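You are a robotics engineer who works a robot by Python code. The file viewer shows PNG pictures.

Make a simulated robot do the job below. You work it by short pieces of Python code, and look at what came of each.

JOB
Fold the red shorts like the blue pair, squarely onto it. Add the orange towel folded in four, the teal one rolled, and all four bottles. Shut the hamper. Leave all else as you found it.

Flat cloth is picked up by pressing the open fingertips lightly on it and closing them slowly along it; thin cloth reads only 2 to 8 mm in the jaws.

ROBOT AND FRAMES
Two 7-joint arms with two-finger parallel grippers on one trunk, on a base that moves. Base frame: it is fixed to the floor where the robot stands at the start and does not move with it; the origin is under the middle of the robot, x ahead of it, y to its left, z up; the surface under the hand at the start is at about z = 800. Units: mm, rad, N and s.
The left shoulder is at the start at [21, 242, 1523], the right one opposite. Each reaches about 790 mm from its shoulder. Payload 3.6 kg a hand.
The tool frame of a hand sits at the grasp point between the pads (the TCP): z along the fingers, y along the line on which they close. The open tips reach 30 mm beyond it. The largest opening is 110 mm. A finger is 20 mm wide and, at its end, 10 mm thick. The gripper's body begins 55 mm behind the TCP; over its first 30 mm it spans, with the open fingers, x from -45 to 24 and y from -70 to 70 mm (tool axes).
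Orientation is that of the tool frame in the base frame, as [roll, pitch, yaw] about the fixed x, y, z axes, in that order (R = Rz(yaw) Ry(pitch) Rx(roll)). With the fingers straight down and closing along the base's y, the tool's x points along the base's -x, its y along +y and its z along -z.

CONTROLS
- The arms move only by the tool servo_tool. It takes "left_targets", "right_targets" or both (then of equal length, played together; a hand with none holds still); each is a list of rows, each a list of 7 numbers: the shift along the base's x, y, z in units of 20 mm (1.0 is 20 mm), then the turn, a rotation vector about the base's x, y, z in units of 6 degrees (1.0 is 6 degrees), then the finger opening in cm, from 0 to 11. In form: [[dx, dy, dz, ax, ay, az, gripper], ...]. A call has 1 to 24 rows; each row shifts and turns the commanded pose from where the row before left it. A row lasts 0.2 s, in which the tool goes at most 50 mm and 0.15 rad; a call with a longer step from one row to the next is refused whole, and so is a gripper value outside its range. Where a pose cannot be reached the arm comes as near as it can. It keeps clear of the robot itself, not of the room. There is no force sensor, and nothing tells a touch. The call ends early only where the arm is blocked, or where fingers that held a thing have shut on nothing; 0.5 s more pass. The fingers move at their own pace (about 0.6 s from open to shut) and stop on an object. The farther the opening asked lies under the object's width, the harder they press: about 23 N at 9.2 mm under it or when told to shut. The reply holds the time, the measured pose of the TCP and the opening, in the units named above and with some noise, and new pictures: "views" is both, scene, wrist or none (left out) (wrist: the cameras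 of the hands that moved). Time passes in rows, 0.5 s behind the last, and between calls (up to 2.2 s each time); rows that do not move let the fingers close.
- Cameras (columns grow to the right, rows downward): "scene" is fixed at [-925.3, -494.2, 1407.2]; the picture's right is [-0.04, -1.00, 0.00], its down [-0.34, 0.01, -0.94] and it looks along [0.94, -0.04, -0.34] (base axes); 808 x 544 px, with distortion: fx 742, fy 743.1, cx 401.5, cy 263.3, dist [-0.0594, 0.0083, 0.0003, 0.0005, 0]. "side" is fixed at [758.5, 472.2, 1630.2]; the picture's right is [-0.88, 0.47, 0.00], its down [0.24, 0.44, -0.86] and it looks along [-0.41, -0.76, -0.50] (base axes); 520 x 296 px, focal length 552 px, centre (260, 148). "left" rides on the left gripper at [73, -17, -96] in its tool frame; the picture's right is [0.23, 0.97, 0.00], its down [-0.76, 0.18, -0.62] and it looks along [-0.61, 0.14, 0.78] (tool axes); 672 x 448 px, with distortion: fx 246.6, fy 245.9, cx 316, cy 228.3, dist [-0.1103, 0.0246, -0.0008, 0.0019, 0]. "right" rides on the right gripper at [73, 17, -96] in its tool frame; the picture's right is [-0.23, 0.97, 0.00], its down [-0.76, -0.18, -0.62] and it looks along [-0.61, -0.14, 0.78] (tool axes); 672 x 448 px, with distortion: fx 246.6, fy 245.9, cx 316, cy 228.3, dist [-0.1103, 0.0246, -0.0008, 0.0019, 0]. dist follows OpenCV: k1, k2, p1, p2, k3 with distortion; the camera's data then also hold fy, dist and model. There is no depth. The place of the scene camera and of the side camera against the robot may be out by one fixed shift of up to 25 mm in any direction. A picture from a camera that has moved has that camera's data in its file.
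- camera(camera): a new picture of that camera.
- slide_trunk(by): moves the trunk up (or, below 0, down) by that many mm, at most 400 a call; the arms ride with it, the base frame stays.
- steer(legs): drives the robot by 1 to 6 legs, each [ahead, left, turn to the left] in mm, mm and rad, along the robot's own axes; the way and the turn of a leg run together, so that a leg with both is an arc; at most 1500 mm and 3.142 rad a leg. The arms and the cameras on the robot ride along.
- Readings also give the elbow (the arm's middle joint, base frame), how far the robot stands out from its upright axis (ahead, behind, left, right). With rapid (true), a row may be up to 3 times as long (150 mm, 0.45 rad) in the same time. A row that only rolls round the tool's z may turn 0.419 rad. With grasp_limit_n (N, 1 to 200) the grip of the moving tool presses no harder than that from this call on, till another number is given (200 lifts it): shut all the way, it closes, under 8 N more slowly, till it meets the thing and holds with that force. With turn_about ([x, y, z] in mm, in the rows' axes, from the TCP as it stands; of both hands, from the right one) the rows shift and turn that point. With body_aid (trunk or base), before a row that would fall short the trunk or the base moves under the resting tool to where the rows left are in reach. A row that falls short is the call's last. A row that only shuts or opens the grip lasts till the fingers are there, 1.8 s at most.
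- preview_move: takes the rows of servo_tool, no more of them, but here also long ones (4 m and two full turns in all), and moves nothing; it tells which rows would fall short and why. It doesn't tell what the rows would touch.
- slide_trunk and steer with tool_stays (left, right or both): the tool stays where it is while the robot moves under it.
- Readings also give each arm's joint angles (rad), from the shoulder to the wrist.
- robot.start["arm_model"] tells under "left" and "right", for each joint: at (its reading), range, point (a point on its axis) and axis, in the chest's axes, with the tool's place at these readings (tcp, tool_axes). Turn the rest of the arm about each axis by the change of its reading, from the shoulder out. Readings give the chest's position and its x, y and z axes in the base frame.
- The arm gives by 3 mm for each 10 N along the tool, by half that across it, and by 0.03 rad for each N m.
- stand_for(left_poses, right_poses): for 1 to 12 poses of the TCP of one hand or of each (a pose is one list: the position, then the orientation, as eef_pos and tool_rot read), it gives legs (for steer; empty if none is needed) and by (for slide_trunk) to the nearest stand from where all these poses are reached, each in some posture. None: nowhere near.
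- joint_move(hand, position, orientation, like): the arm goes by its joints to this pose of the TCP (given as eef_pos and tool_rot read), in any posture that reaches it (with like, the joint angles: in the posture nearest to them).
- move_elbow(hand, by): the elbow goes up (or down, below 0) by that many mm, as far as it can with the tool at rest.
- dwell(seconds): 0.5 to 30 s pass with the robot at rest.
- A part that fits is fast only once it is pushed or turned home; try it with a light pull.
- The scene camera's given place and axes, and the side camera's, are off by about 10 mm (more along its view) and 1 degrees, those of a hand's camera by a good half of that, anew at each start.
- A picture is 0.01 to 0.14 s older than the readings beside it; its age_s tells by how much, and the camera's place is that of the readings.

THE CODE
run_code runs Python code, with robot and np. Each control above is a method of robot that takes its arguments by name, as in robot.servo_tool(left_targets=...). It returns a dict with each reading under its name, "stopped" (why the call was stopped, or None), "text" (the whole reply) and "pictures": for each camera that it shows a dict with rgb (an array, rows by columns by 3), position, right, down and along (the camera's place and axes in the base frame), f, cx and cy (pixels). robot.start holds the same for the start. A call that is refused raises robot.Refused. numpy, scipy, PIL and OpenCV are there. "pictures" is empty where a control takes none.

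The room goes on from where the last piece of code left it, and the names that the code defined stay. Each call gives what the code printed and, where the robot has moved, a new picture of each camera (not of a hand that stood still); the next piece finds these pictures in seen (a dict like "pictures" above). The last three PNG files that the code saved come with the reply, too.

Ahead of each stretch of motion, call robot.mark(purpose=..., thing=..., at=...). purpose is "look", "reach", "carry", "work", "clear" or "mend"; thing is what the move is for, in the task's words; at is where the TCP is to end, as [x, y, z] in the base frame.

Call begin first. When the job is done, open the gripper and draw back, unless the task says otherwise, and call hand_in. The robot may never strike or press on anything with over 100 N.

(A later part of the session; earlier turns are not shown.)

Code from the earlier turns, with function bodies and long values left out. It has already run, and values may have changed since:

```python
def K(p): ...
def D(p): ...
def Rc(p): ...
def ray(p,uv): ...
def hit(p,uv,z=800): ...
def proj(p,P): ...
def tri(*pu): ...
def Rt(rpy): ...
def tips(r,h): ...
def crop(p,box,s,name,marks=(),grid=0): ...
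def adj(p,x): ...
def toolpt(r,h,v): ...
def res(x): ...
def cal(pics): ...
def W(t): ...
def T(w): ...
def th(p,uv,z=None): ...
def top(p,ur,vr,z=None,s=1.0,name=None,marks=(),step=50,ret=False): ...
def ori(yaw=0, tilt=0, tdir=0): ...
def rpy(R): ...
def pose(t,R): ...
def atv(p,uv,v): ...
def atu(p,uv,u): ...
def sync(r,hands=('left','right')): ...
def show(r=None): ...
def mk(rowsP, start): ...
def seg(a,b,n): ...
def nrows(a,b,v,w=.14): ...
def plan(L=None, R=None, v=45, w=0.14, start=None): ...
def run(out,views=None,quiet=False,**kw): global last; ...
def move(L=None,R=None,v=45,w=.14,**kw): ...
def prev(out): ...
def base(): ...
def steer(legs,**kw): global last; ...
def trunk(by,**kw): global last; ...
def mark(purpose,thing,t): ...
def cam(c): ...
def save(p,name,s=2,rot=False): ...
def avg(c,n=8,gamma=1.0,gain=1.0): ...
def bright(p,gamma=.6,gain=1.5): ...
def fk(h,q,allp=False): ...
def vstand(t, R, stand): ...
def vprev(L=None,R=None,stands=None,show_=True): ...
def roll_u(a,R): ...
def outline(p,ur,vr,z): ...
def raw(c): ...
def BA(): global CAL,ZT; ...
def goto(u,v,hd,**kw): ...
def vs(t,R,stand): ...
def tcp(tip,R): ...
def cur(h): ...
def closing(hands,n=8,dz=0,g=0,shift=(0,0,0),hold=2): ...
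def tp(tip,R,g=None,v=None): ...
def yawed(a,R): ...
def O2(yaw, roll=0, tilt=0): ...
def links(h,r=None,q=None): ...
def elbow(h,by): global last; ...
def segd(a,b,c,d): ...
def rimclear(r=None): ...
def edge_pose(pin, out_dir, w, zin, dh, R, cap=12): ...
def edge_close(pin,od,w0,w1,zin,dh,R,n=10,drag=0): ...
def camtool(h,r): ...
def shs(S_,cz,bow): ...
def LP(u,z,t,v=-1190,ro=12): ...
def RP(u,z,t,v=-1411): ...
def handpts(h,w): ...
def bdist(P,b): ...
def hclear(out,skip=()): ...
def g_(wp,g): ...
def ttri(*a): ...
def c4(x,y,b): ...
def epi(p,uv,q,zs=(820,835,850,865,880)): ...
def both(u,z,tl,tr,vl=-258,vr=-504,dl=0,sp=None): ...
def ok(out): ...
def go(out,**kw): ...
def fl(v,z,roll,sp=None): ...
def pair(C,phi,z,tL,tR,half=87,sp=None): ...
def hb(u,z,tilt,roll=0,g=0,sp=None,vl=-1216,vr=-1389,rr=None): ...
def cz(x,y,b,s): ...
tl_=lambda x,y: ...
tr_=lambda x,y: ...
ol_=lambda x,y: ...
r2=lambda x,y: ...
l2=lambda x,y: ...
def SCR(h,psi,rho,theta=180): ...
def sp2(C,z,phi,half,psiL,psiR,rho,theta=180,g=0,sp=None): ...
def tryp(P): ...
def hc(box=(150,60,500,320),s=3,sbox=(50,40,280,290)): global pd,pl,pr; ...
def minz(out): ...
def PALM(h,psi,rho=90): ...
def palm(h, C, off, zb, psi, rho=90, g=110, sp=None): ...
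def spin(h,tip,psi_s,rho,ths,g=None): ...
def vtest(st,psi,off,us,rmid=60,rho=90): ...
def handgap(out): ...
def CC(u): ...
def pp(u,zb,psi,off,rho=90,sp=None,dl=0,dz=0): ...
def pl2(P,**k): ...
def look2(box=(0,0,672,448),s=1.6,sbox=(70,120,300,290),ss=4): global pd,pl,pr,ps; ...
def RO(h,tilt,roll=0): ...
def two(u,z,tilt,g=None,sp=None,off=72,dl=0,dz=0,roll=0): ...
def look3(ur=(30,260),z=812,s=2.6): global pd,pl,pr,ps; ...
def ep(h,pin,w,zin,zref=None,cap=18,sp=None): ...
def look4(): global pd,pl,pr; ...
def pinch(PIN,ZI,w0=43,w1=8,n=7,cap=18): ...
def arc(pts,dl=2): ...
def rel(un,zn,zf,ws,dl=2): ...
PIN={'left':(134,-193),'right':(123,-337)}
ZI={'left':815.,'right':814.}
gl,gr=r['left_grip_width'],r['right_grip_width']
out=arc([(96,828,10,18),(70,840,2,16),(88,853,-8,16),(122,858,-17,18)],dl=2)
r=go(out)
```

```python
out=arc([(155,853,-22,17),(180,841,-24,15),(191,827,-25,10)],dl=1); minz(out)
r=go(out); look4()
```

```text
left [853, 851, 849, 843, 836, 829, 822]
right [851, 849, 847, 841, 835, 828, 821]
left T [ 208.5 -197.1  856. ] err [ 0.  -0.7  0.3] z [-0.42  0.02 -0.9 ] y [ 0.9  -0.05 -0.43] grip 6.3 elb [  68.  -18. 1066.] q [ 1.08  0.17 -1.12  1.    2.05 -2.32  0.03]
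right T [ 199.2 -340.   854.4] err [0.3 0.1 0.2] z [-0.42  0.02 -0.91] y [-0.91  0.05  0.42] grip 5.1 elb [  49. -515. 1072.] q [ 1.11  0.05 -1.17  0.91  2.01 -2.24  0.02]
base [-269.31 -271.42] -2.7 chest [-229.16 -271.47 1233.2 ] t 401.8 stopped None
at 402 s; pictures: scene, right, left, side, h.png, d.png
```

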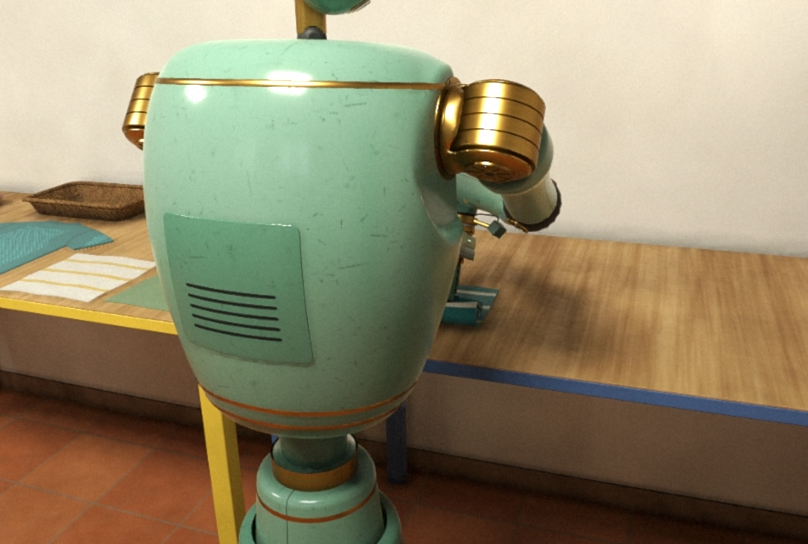

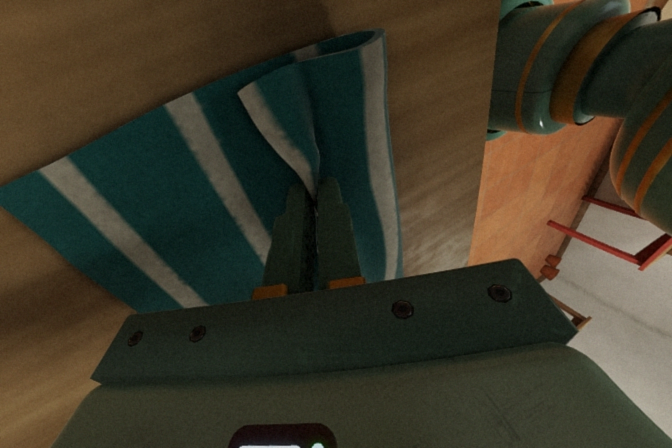

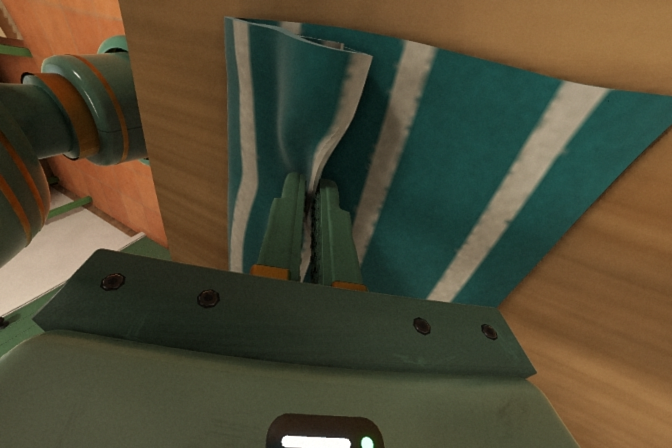

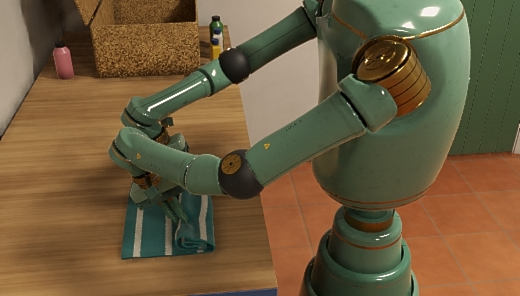

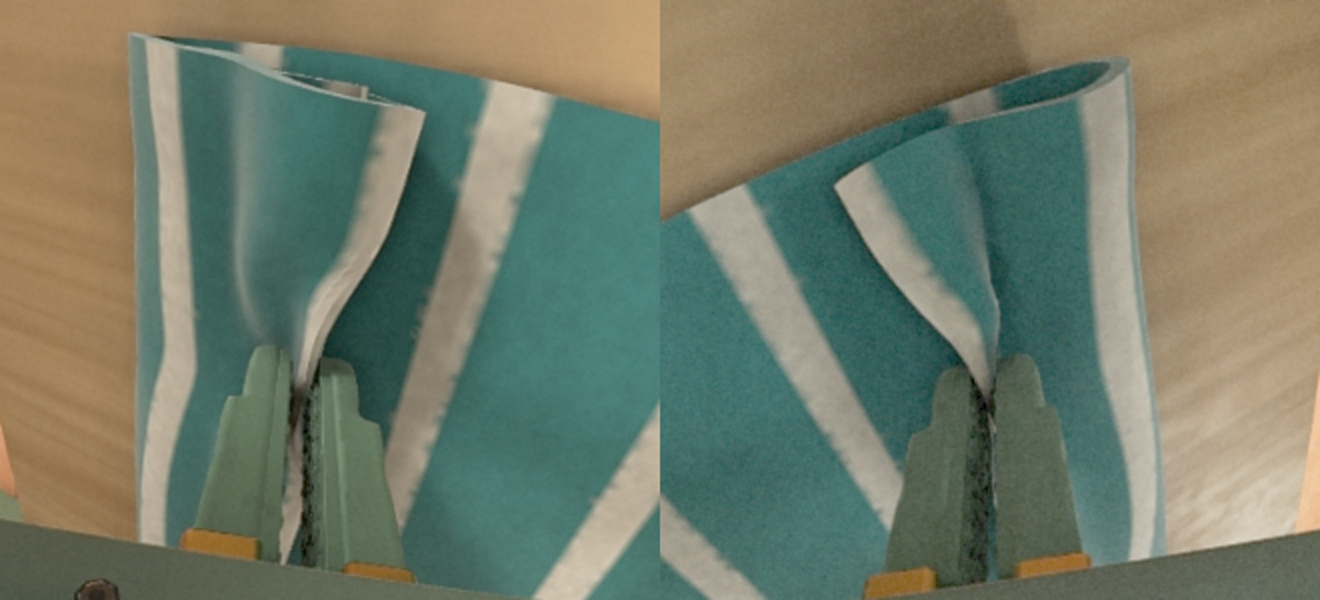

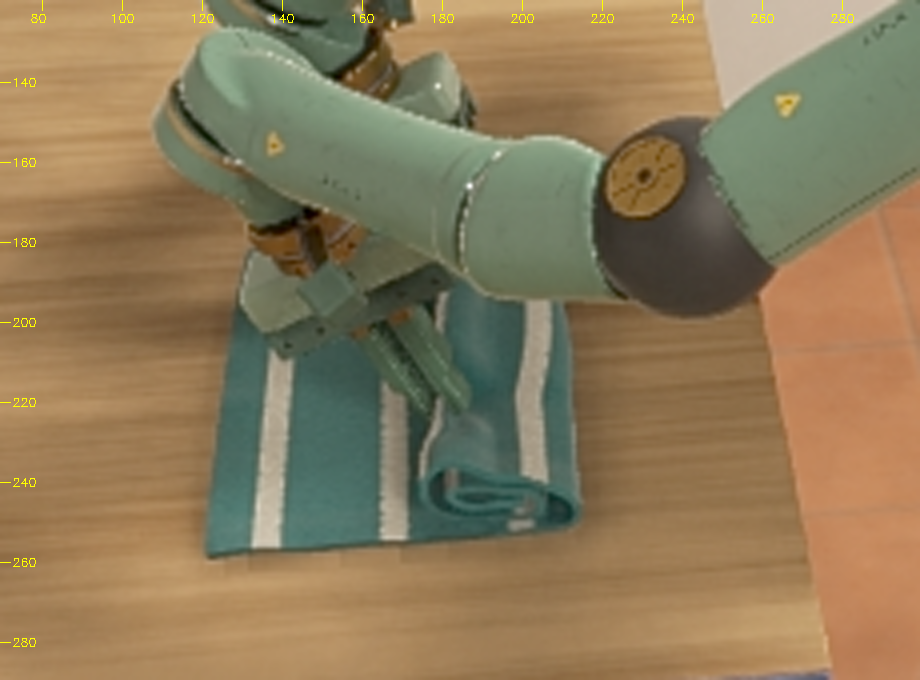

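```python
out=arc([(176,831,-30,9),(162,830,-35,8)],dl=1); minz(out)
r=go(out); look4()
```

```text
left [824, 825, 824, 823]
right [822, 823, 822, 821]
left T [ 182.9 -195.2  856.1] err [-1. -0.  0.] z [-0.57  0.03 -0.82] y [ 0.82 -0.04 -0.57] grip 6.1 elb [  70.  -23. 1069.] q [ 1.1   0.15 -1.19  0.93  2.29 -2.44  0.11]
right T [ 174.6 -339.2  855. ] err [ 0.2 -0.3  0.4] z [-0.57  0.03 -0.82] y [-0.82  0.04  0.57] grip 5.1 elb [  50. -504. 1073.] q [ 1.12  0.01 -1.2   0.81  2.23 -2.38  0.09]
base [-269.27 -271.52] -2.7 chest [-228.87 -271.68 1233.2 ] t 403.7 stopped None
at 404 s; pictures: scene, right, left, side, h.png, d.png
```

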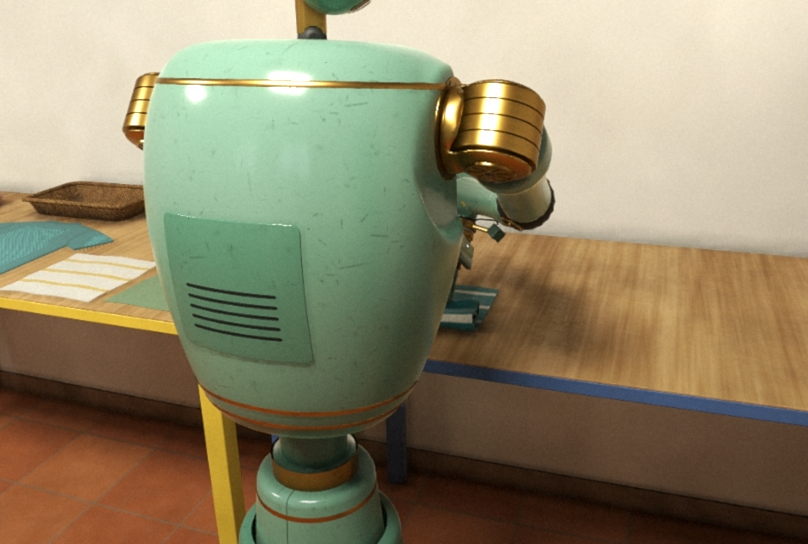

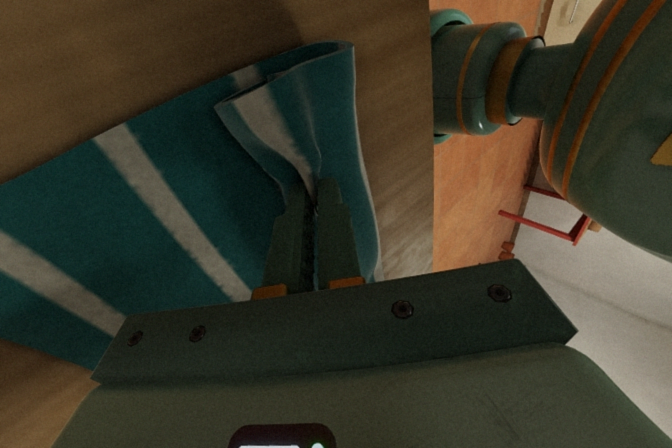

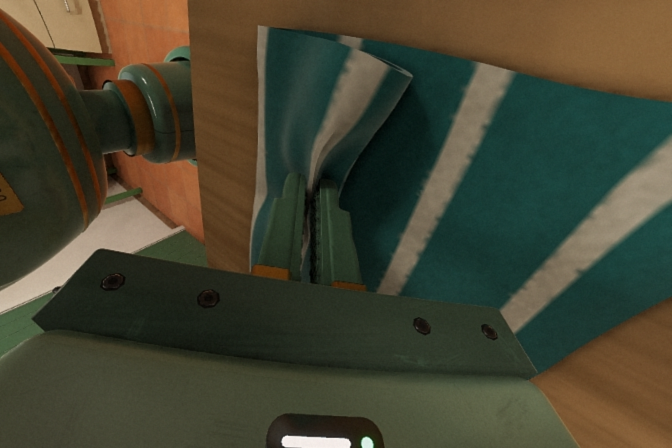

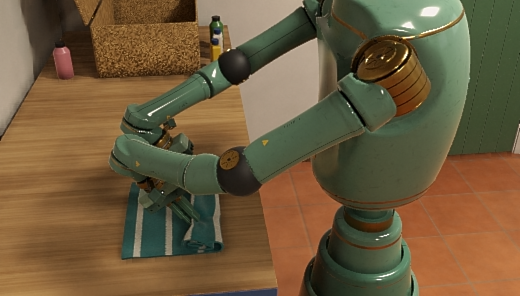

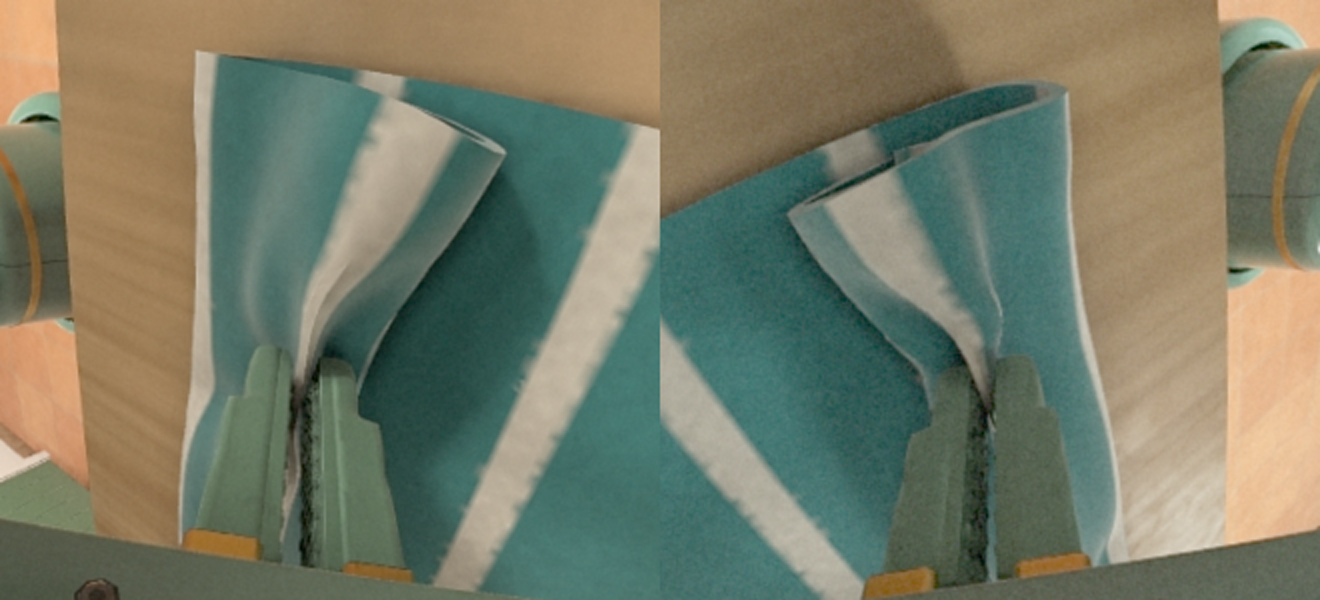

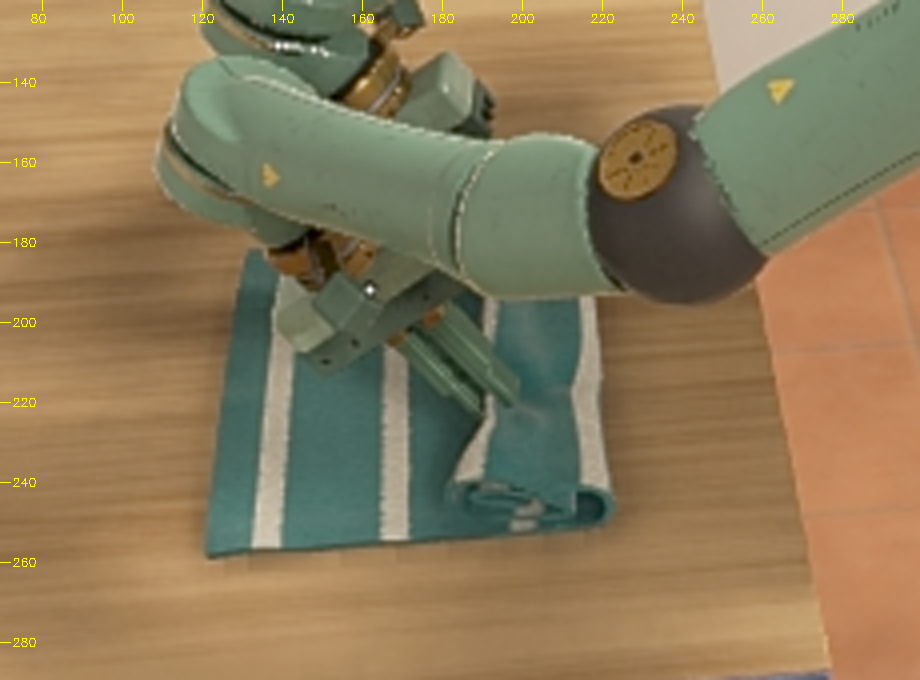

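```python
P=[two(164,834,-30,16,dl=1),two(166,842,-22,26,dl=1),two(155,862,-6,40,22,dl=1),two(122,870,15,48,25,dl=1)]
out=pl2(P,v=20,w=.14); minz(out)
mark('reach','teal towel',(115,-264,898))
r=go(out); look3(ur=(70,340),z=815,s=2.2)
```

```text
left [826, 834, 846, 860, 865, 863, 862]
right [824, 833, 845, 858, 863, 862, 861]
left T [ 117.8 -192.3  900.6] err [-1.2 -0.5  0.1] z [ 0.26 -0.02 -0.97] y [ 0.97 -0.05  0.26] grip 47.9 elb [   7.   87. 1024.] q [ 0.84  0.51 -1.19  2.13  1.44 -2.24  0.55]
right T [ 109.  -335.6  899.2] err [-0.5 -0.2  0.2] z [ 0.26 -0.02 -0.97] y [-0.96  0.05 -0.26] grip 48.1 elb [   5. -613. 1037.] q [ 0.96  0.38 -1.34  2.04  1.46 -2.21  0.67]
base [-269.27 -271.52] -2.7 chest [-228.49 -271.53 1232.  ] t 405.6 stopped None
at 406 s; pictures: scene, right, left, side, h.png, d.png
```

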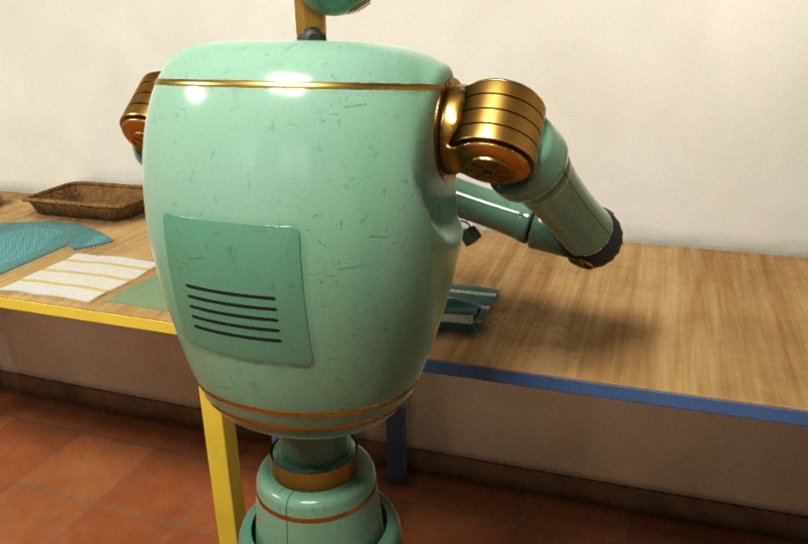

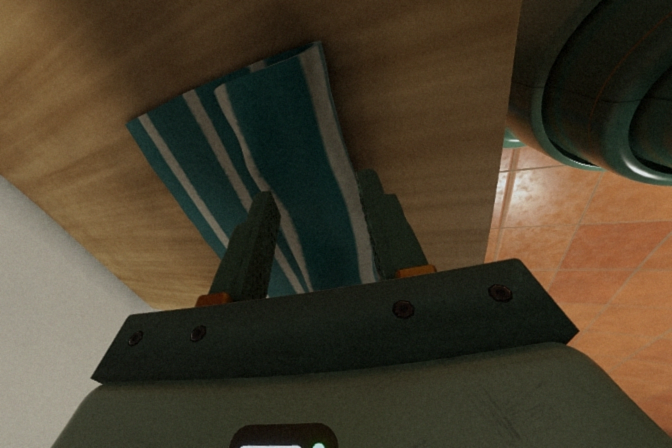

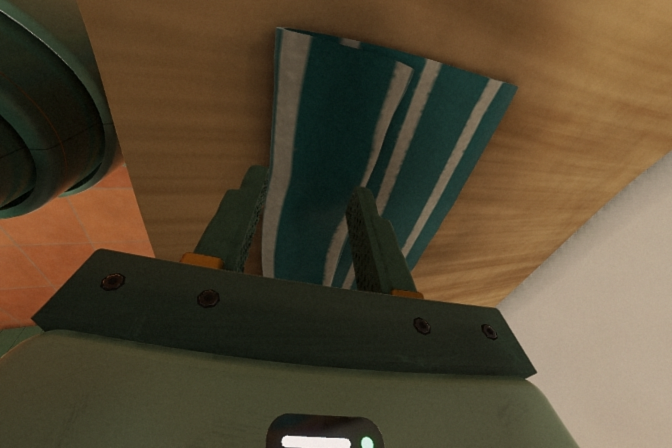

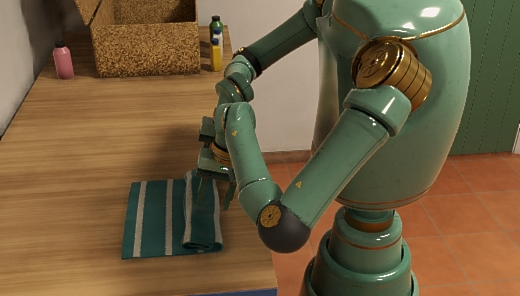

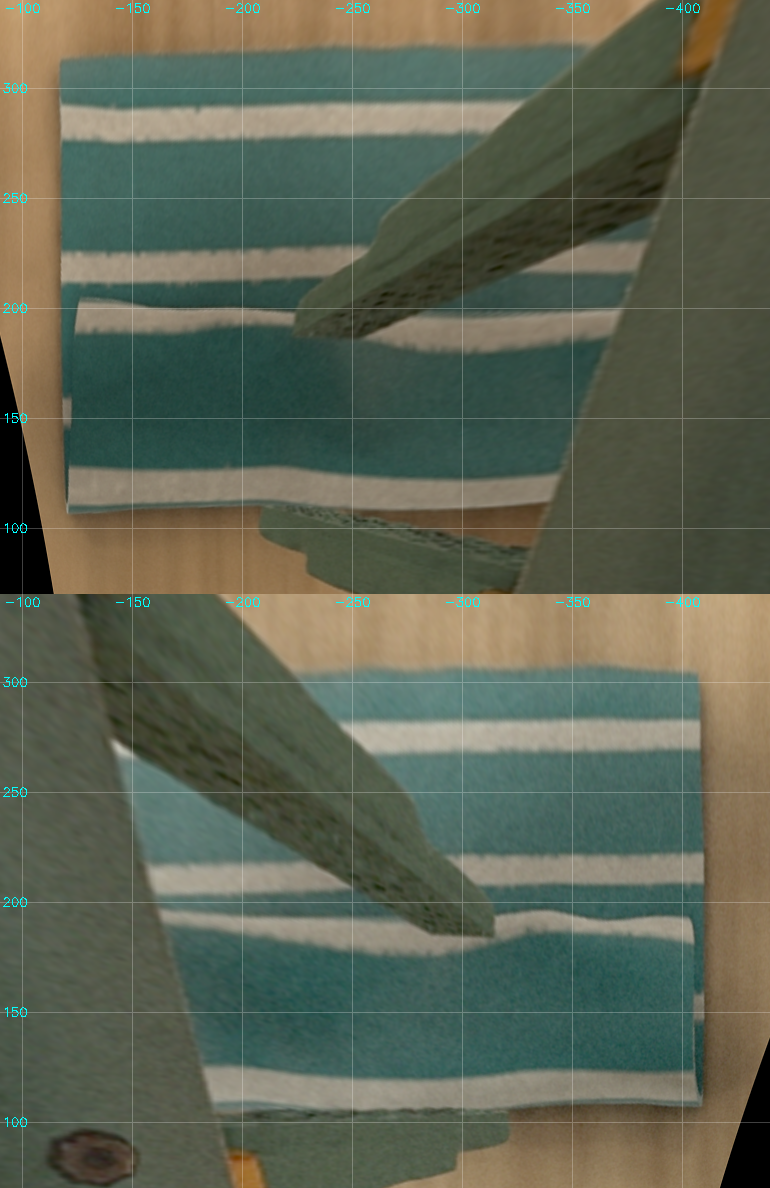

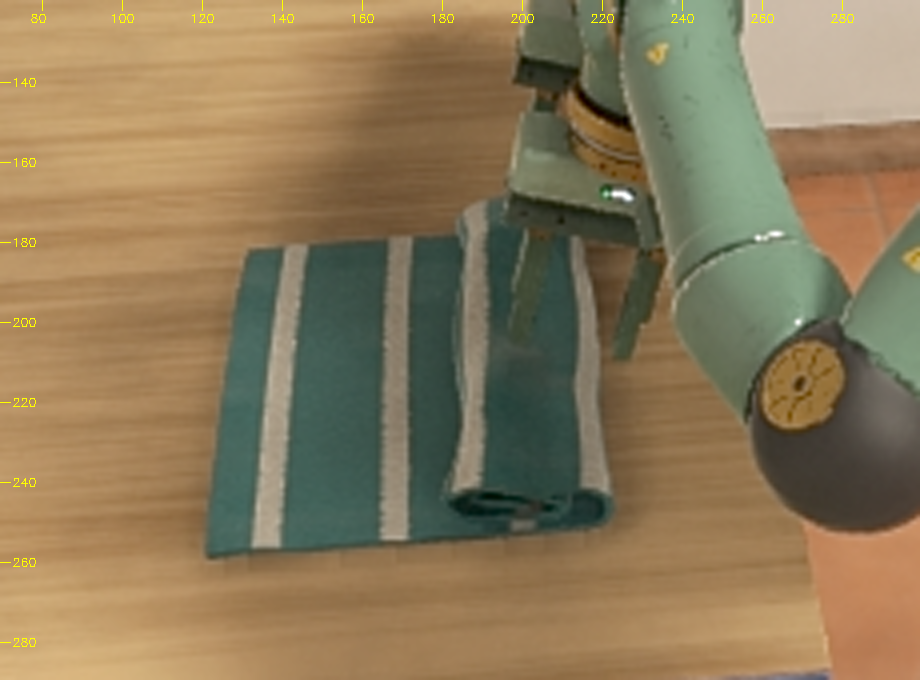

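```python
HD=0.5
def CC(u): return (u,-264+np.tan(np.radians(HD))*(u-150))
def span(un,zn,uf,zf,sp=None,dl=1.5,g=None):
    w=np.hypot(uf-un,zf-zn); t=np.degrees(np.arctan2(zf-zn,uf-un))
    return two((un+uf)/2,(zn+zf)/2,t,w if g is None else g,sp,dl=dl)
out=pl2([span(130,850,205,848),span(130,822,205,819,sp=16),span(130,808,205,804.3,sp=7)],v=25); minz(out)
mark('reach','teal towel',(168,-264,836))
r=go(out); look4()
```

```text
left [857, 854, 849, 834, 820, 815, 810, 805]
right [856, 852, 847, 833, 818, 813, 808, 803]
left T [ 168.6 -192.3  839.2] err [-1.2 -0.5  1.6] z [-0.05 -0.   -1.  ] y [ 1.    0.01 -0.05] grip 74.9 elb [  18.   49. 1018.] q [ 0.84  0.38 -1.09  1.62  1.57 -2.1   0.22]
right T [ 168.3 -335.3  838.7] err [0.2 0.6 2.6] z [-0.05 -0.   -1.  ] y [-1.   -0.01  0.05] grip 75.2 elb [  13. -572. 1030.] q [ 0.94  0.24 -1.2   1.48  1.57 -2.04  0.14]
base [-269.27 -271.52] -2.7 chest [-229.29 -271.41 1233.1 ] t 407.7 stopped None
at 408 s; pictures: scene, right, left, side, h.png, d.png
```

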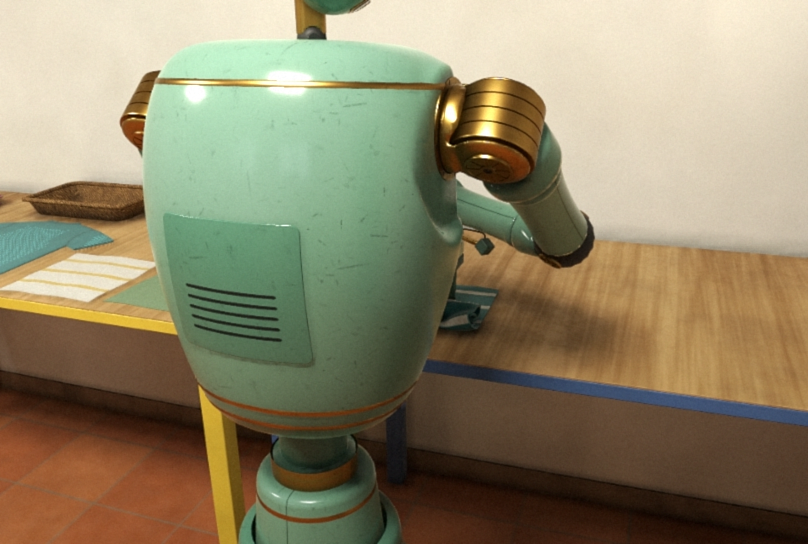

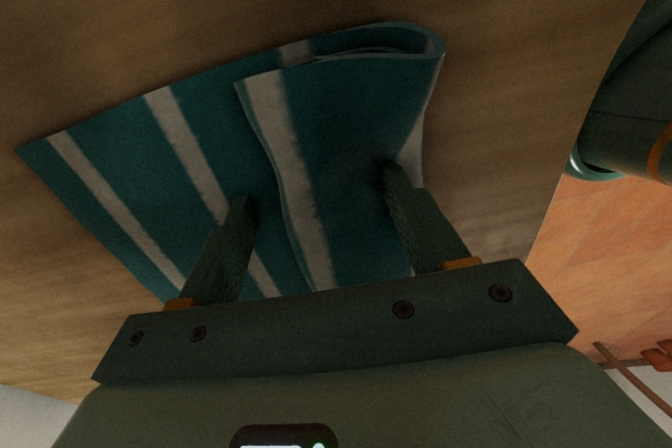

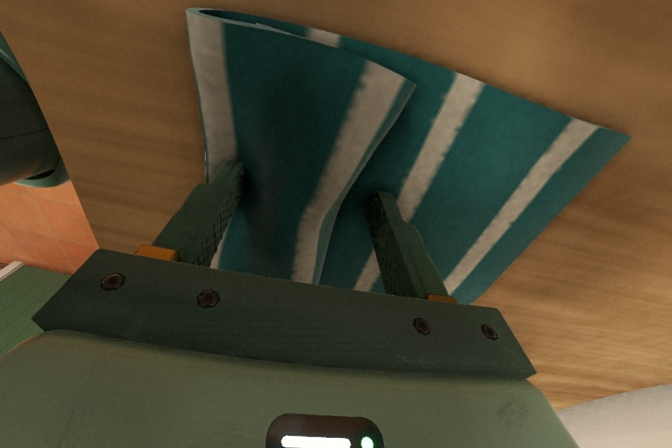

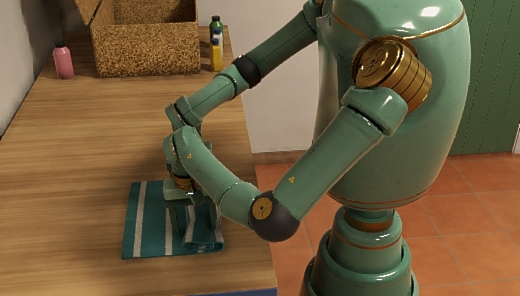

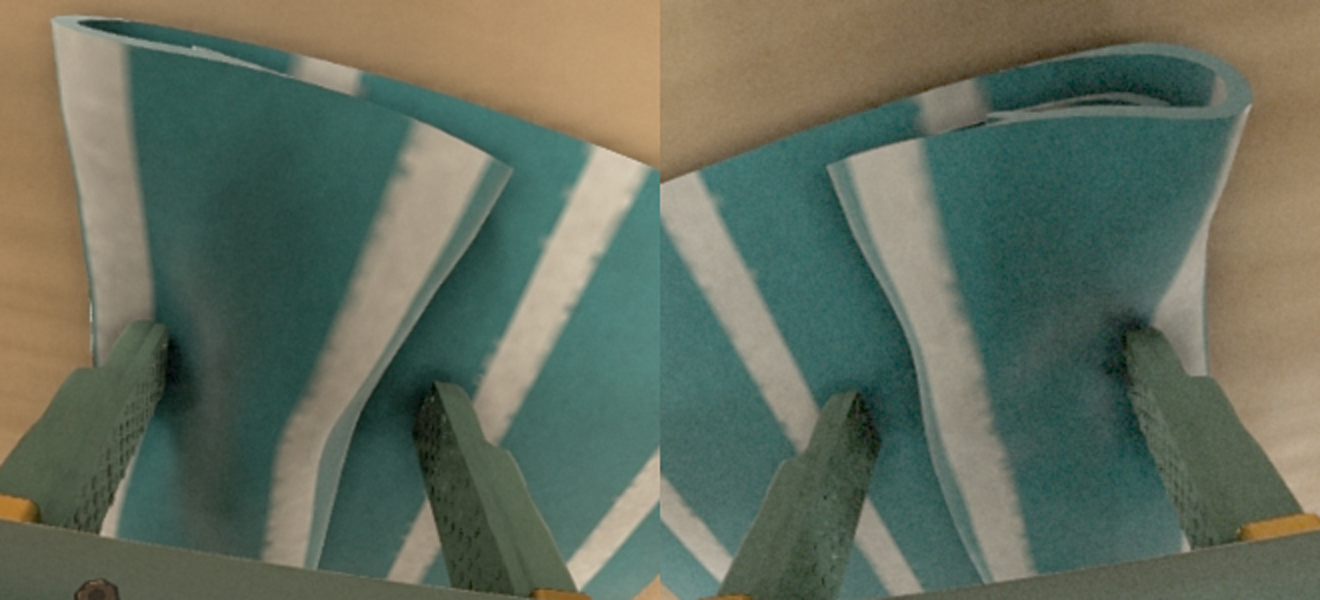

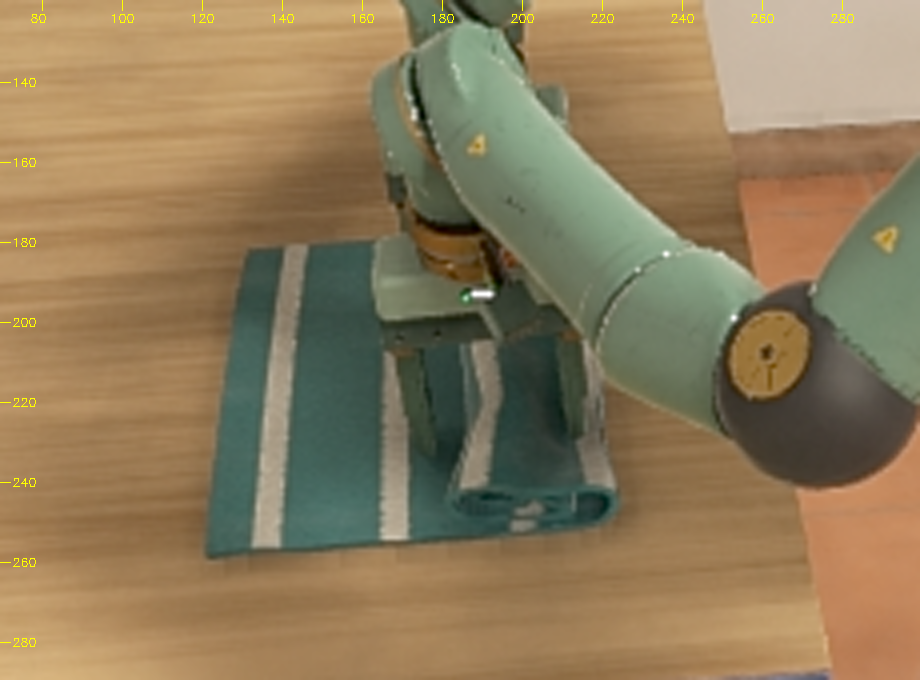

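```python
P=[span(131,809.5,uf,z) for uf,z in((195,804.5),(186,804.5),(177,804.8),(169,805.3),(162,806),(156,807))]
out=pl2(P,v=25); 
for h in out: out[h].append((out[h][-1][0],out[h][-1][1],0.))
minz(out); mark('work','teal towel',(143,-264,838))
r=go(out,grasp_limit_n=10); look4()
```

```text
left [805, 805, 805, 805, 806, 807, 808]
right [803, 803, 803, 804, 804, 806, 806]
left T [ 146.1 -192.3  840.9] err [-1.3 -0.3  1.3] z [-0.1  -0.   -0.99] y [ 0.99  0.01 -0.1 ] grip 17.9 elb [  15.   56. 1019.] q [ 0.84  0.4  -1.11  1.67  1.66 -2.14  0.29]
right T [ 145.5 -335.6  839.2] err [-0.1  0.5  1.1] z [-0.1  -0.   -0.99] y [-0.99 -0.01  0.1 ] grip 22.4 elb [   9. -579. 1029.] q [ 0.94  0.26 -1.23  1.54  1.65 -2.08  0.22]
base [-269.27 -271.52] -2.7 chest [-229.33 -271.86 1233.  ] t 411.3 stopped None
at 412 s; pictures: scene, right, left, side, h.png, d.png
```

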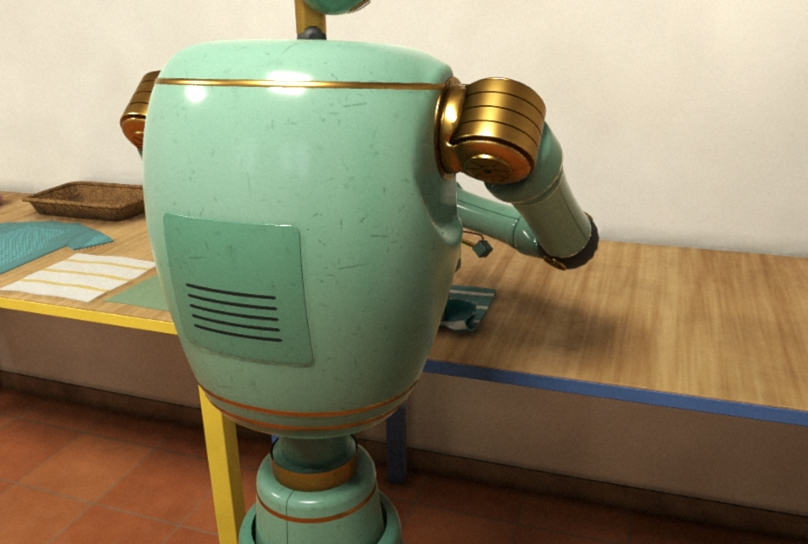

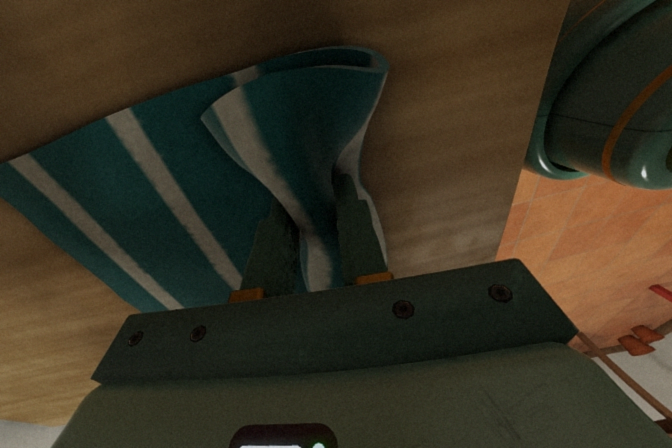

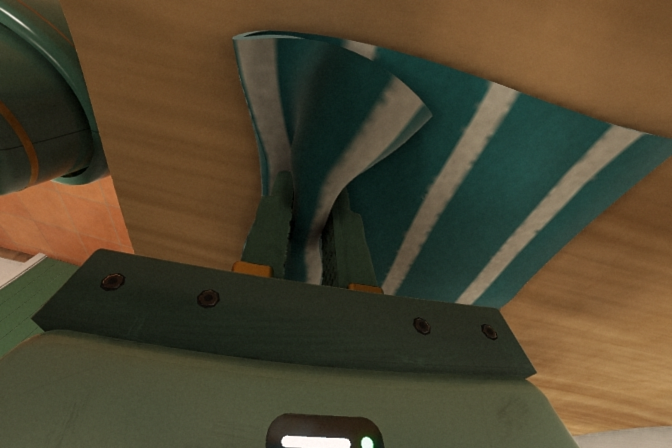

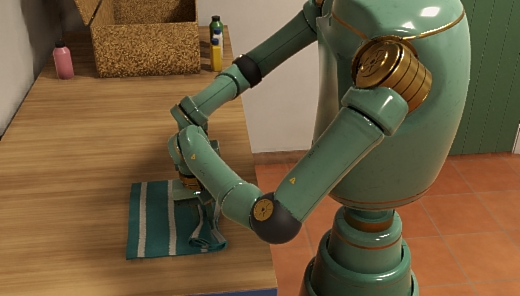

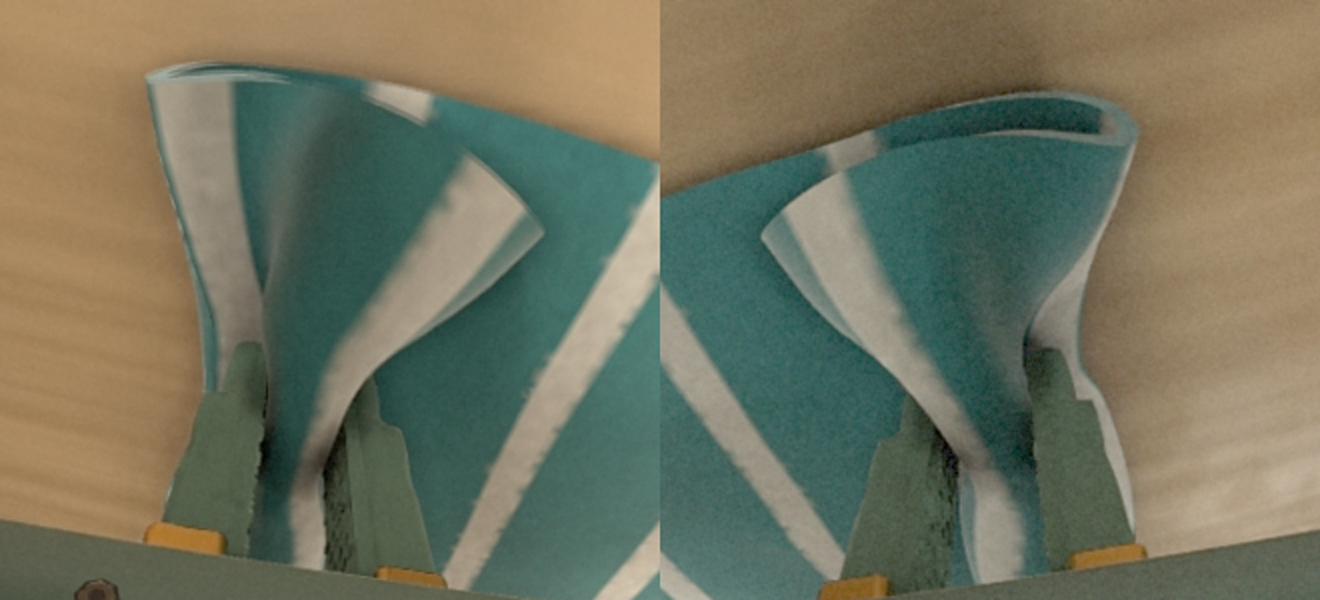

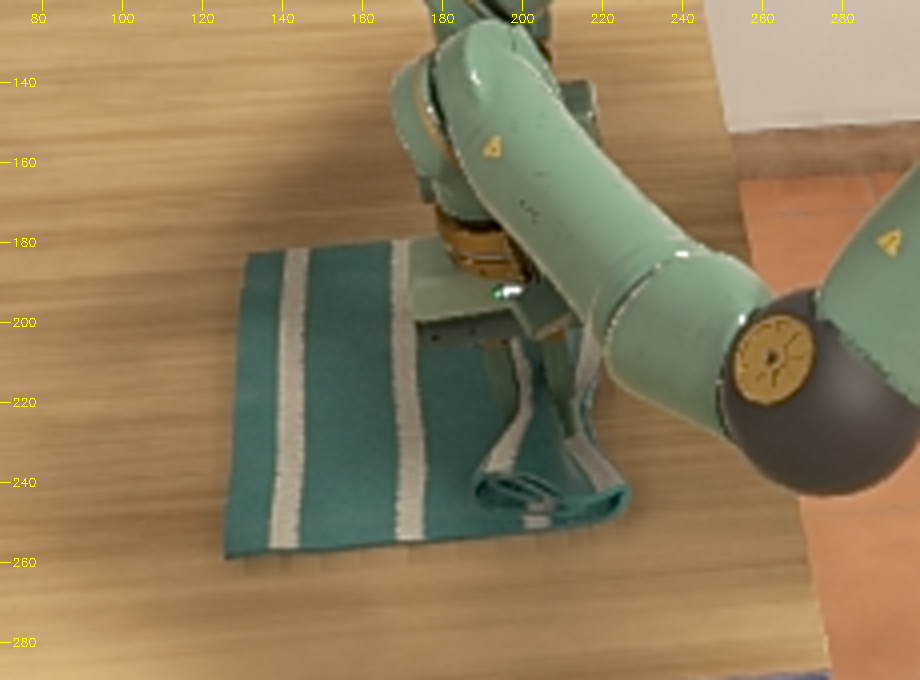

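```python
out=arc([(128,829,-14,14),(98,829,-26,14),(100,821,-40,10)],dl=0); minz(out)
mark('work','teal towel',(119,-264,844))
r=go(out); look4()
```

```text
left [817, 827, 825, 824, 820, 816, 813]
right [816, 825, 824, 822, 819, 815, 812]
left T [ 117.3 -192.3  845.6] err [-1.3 -0.1  0.1] z [-0.64 -0.01 -0.77] y [ 0.77  0.01 -0.64] grip 14.4 elb [  50.   22. 1046.] q [ 1.    0.3  -1.25  1.24  2.38 -2.34  0.28]
right T [ 120.5 -336.3  843.8] err [ 0.6 -0.  -0.2] z [-0.64 -0.01 -0.77] y [-0.77 -0.01  0.64] grip 16.9 elb [  40. -530. 1058.] q [ 1.07  0.1  -1.34  1.02  2.38 -2.36  0.19]
base [-269.31 -271.42] -2.7 chest [-228.59 -271.57 1232.8 ] t 413.9 stopped None
at 414 s; pictures: scene, right, left, side, h.png, d.png
```

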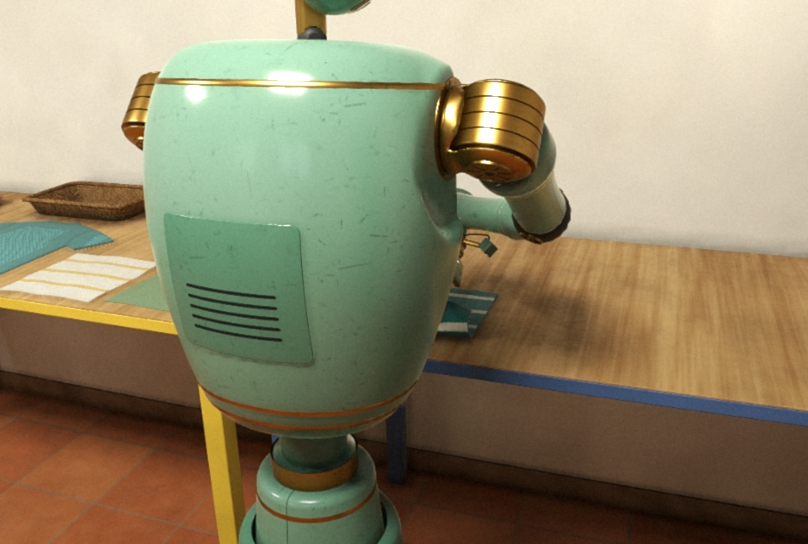

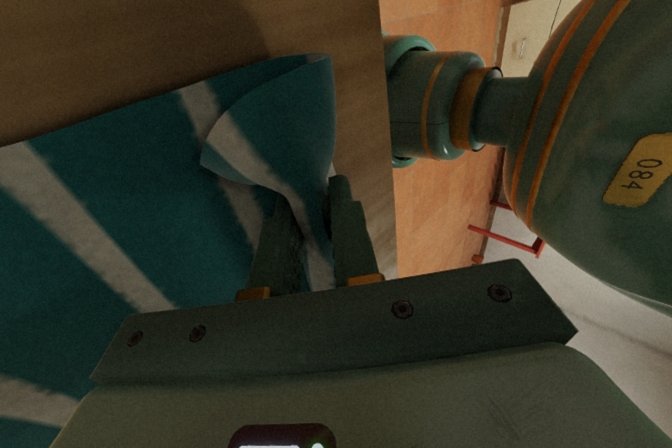

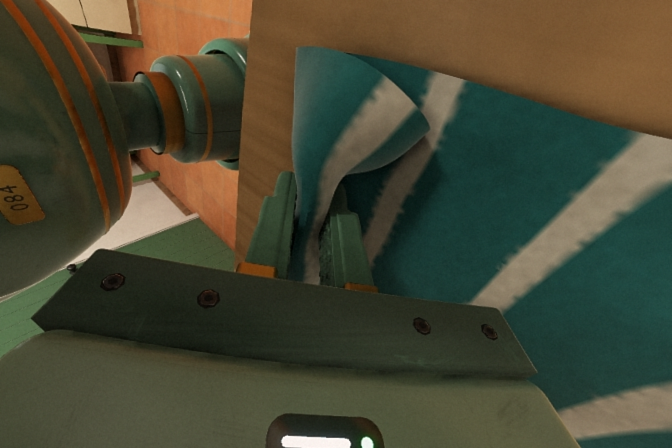

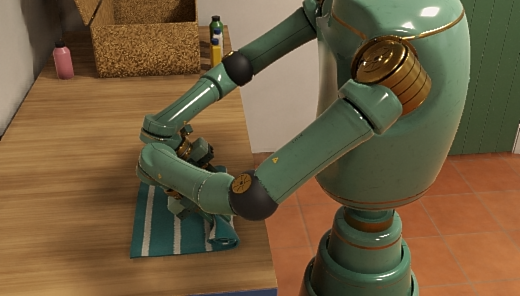

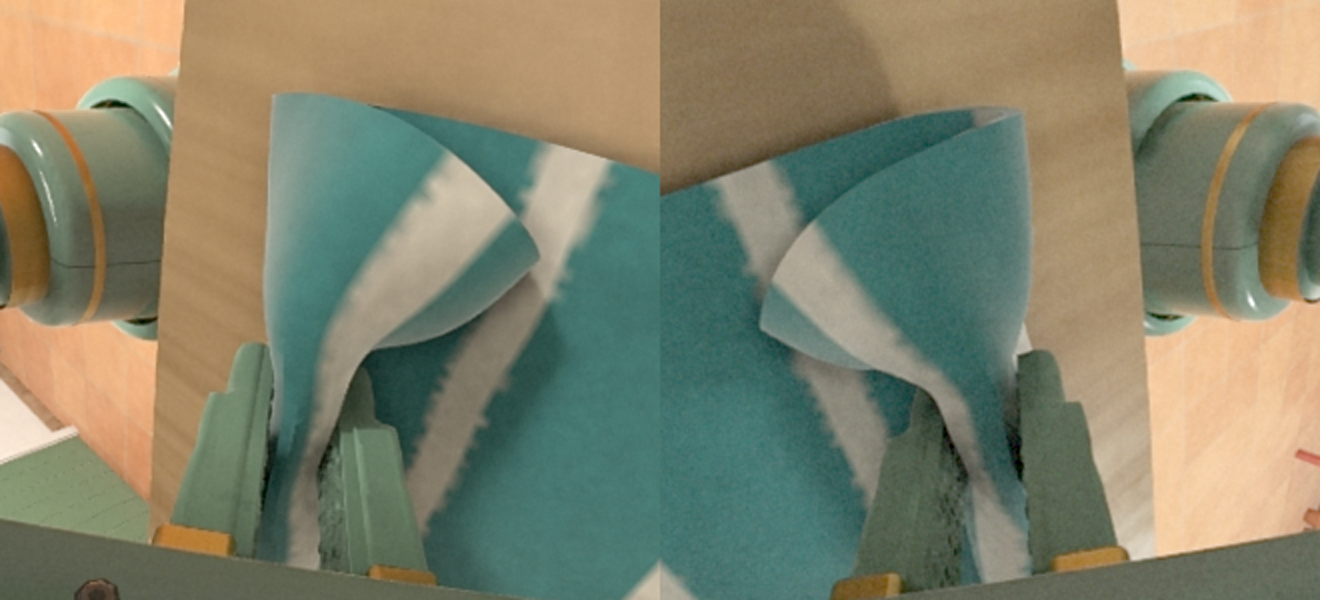

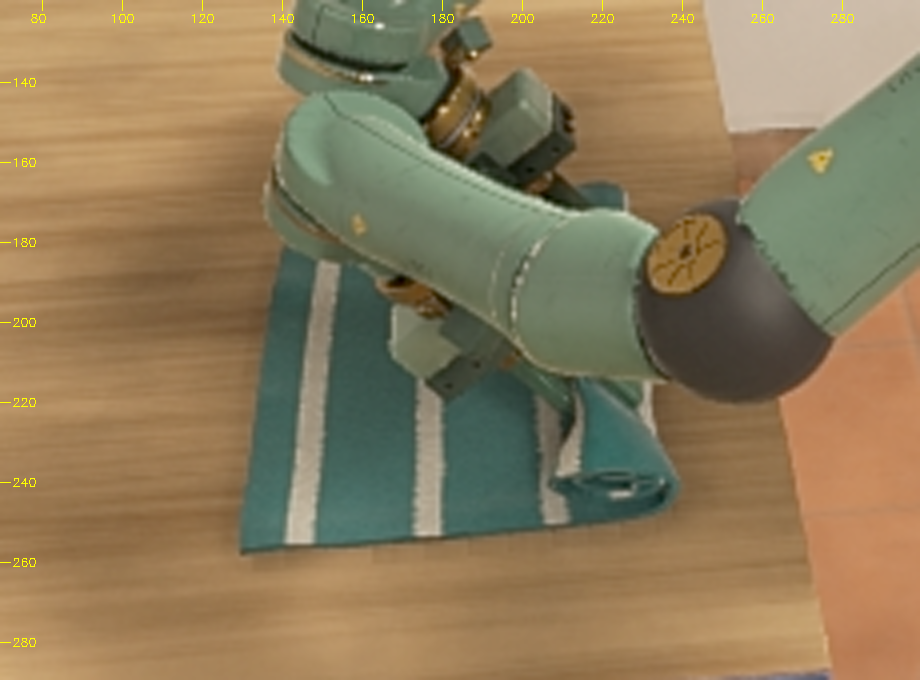

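```python
P=[two(97,817,-45,0,8,dl=0)]
# far fingertip slides forward just above the sheet, near finger stays clear of the top
for uf,w,t in((108,26,-44),(122,36,-38),(140,46,-31),(158,56,-24),(172,62,-20)):
    a=np.radians(t); zf=804.5+10*np.sin(-a)
    P.append(two(uf-w/2*np.cos(a),zf-w/2*np.sin(a),t,w,25,dl=0))
P+=[two(140,848,-8,66,25,dl=0),two(112,866,4,70,25,dl=0)]
out=pl2(P,v=20,w=.14); minz(out)
mark('clear','teal towel',(110,-264,896))
r=go(out); look3(ur=(40,310),z=815,s=2.2)
```

```text
left [808, 805, 805, 805, 805, 805, 824, 843, 856, 864]
right [807, 804, 804, 804, 804, 804, 822, 842, 855, 862]
left T [ 108.3 -192.5  897.5] err [-1.  -0.2  0.1] z [ 0.07 -0.01 -1.  ] y [1.   0.01 0.07] grip 69.5 elb [  20.   84. 1038.] q [ 0.91  0.5  -1.2   2.05  1.68 -2.23  0.62]
right T [ 110.7 -337.2  895.7] err [ 0.2 -0.9 -0.2] z [ 0.07  0.01 -1.  ] y [-1.   -0.   -0.07] grip 69.9 elb [  15. -613. 1048.] q [ 1.    0.37 -1.31  1.93  1.66 -2.16  0.53]
base [-269.18 -271.48] -2.7 chest [-228.33 -271.68 1232.2 ] t 416.4 stopped None
at 416 s; pictures: scene, right, left, side, h.png, d.png
```

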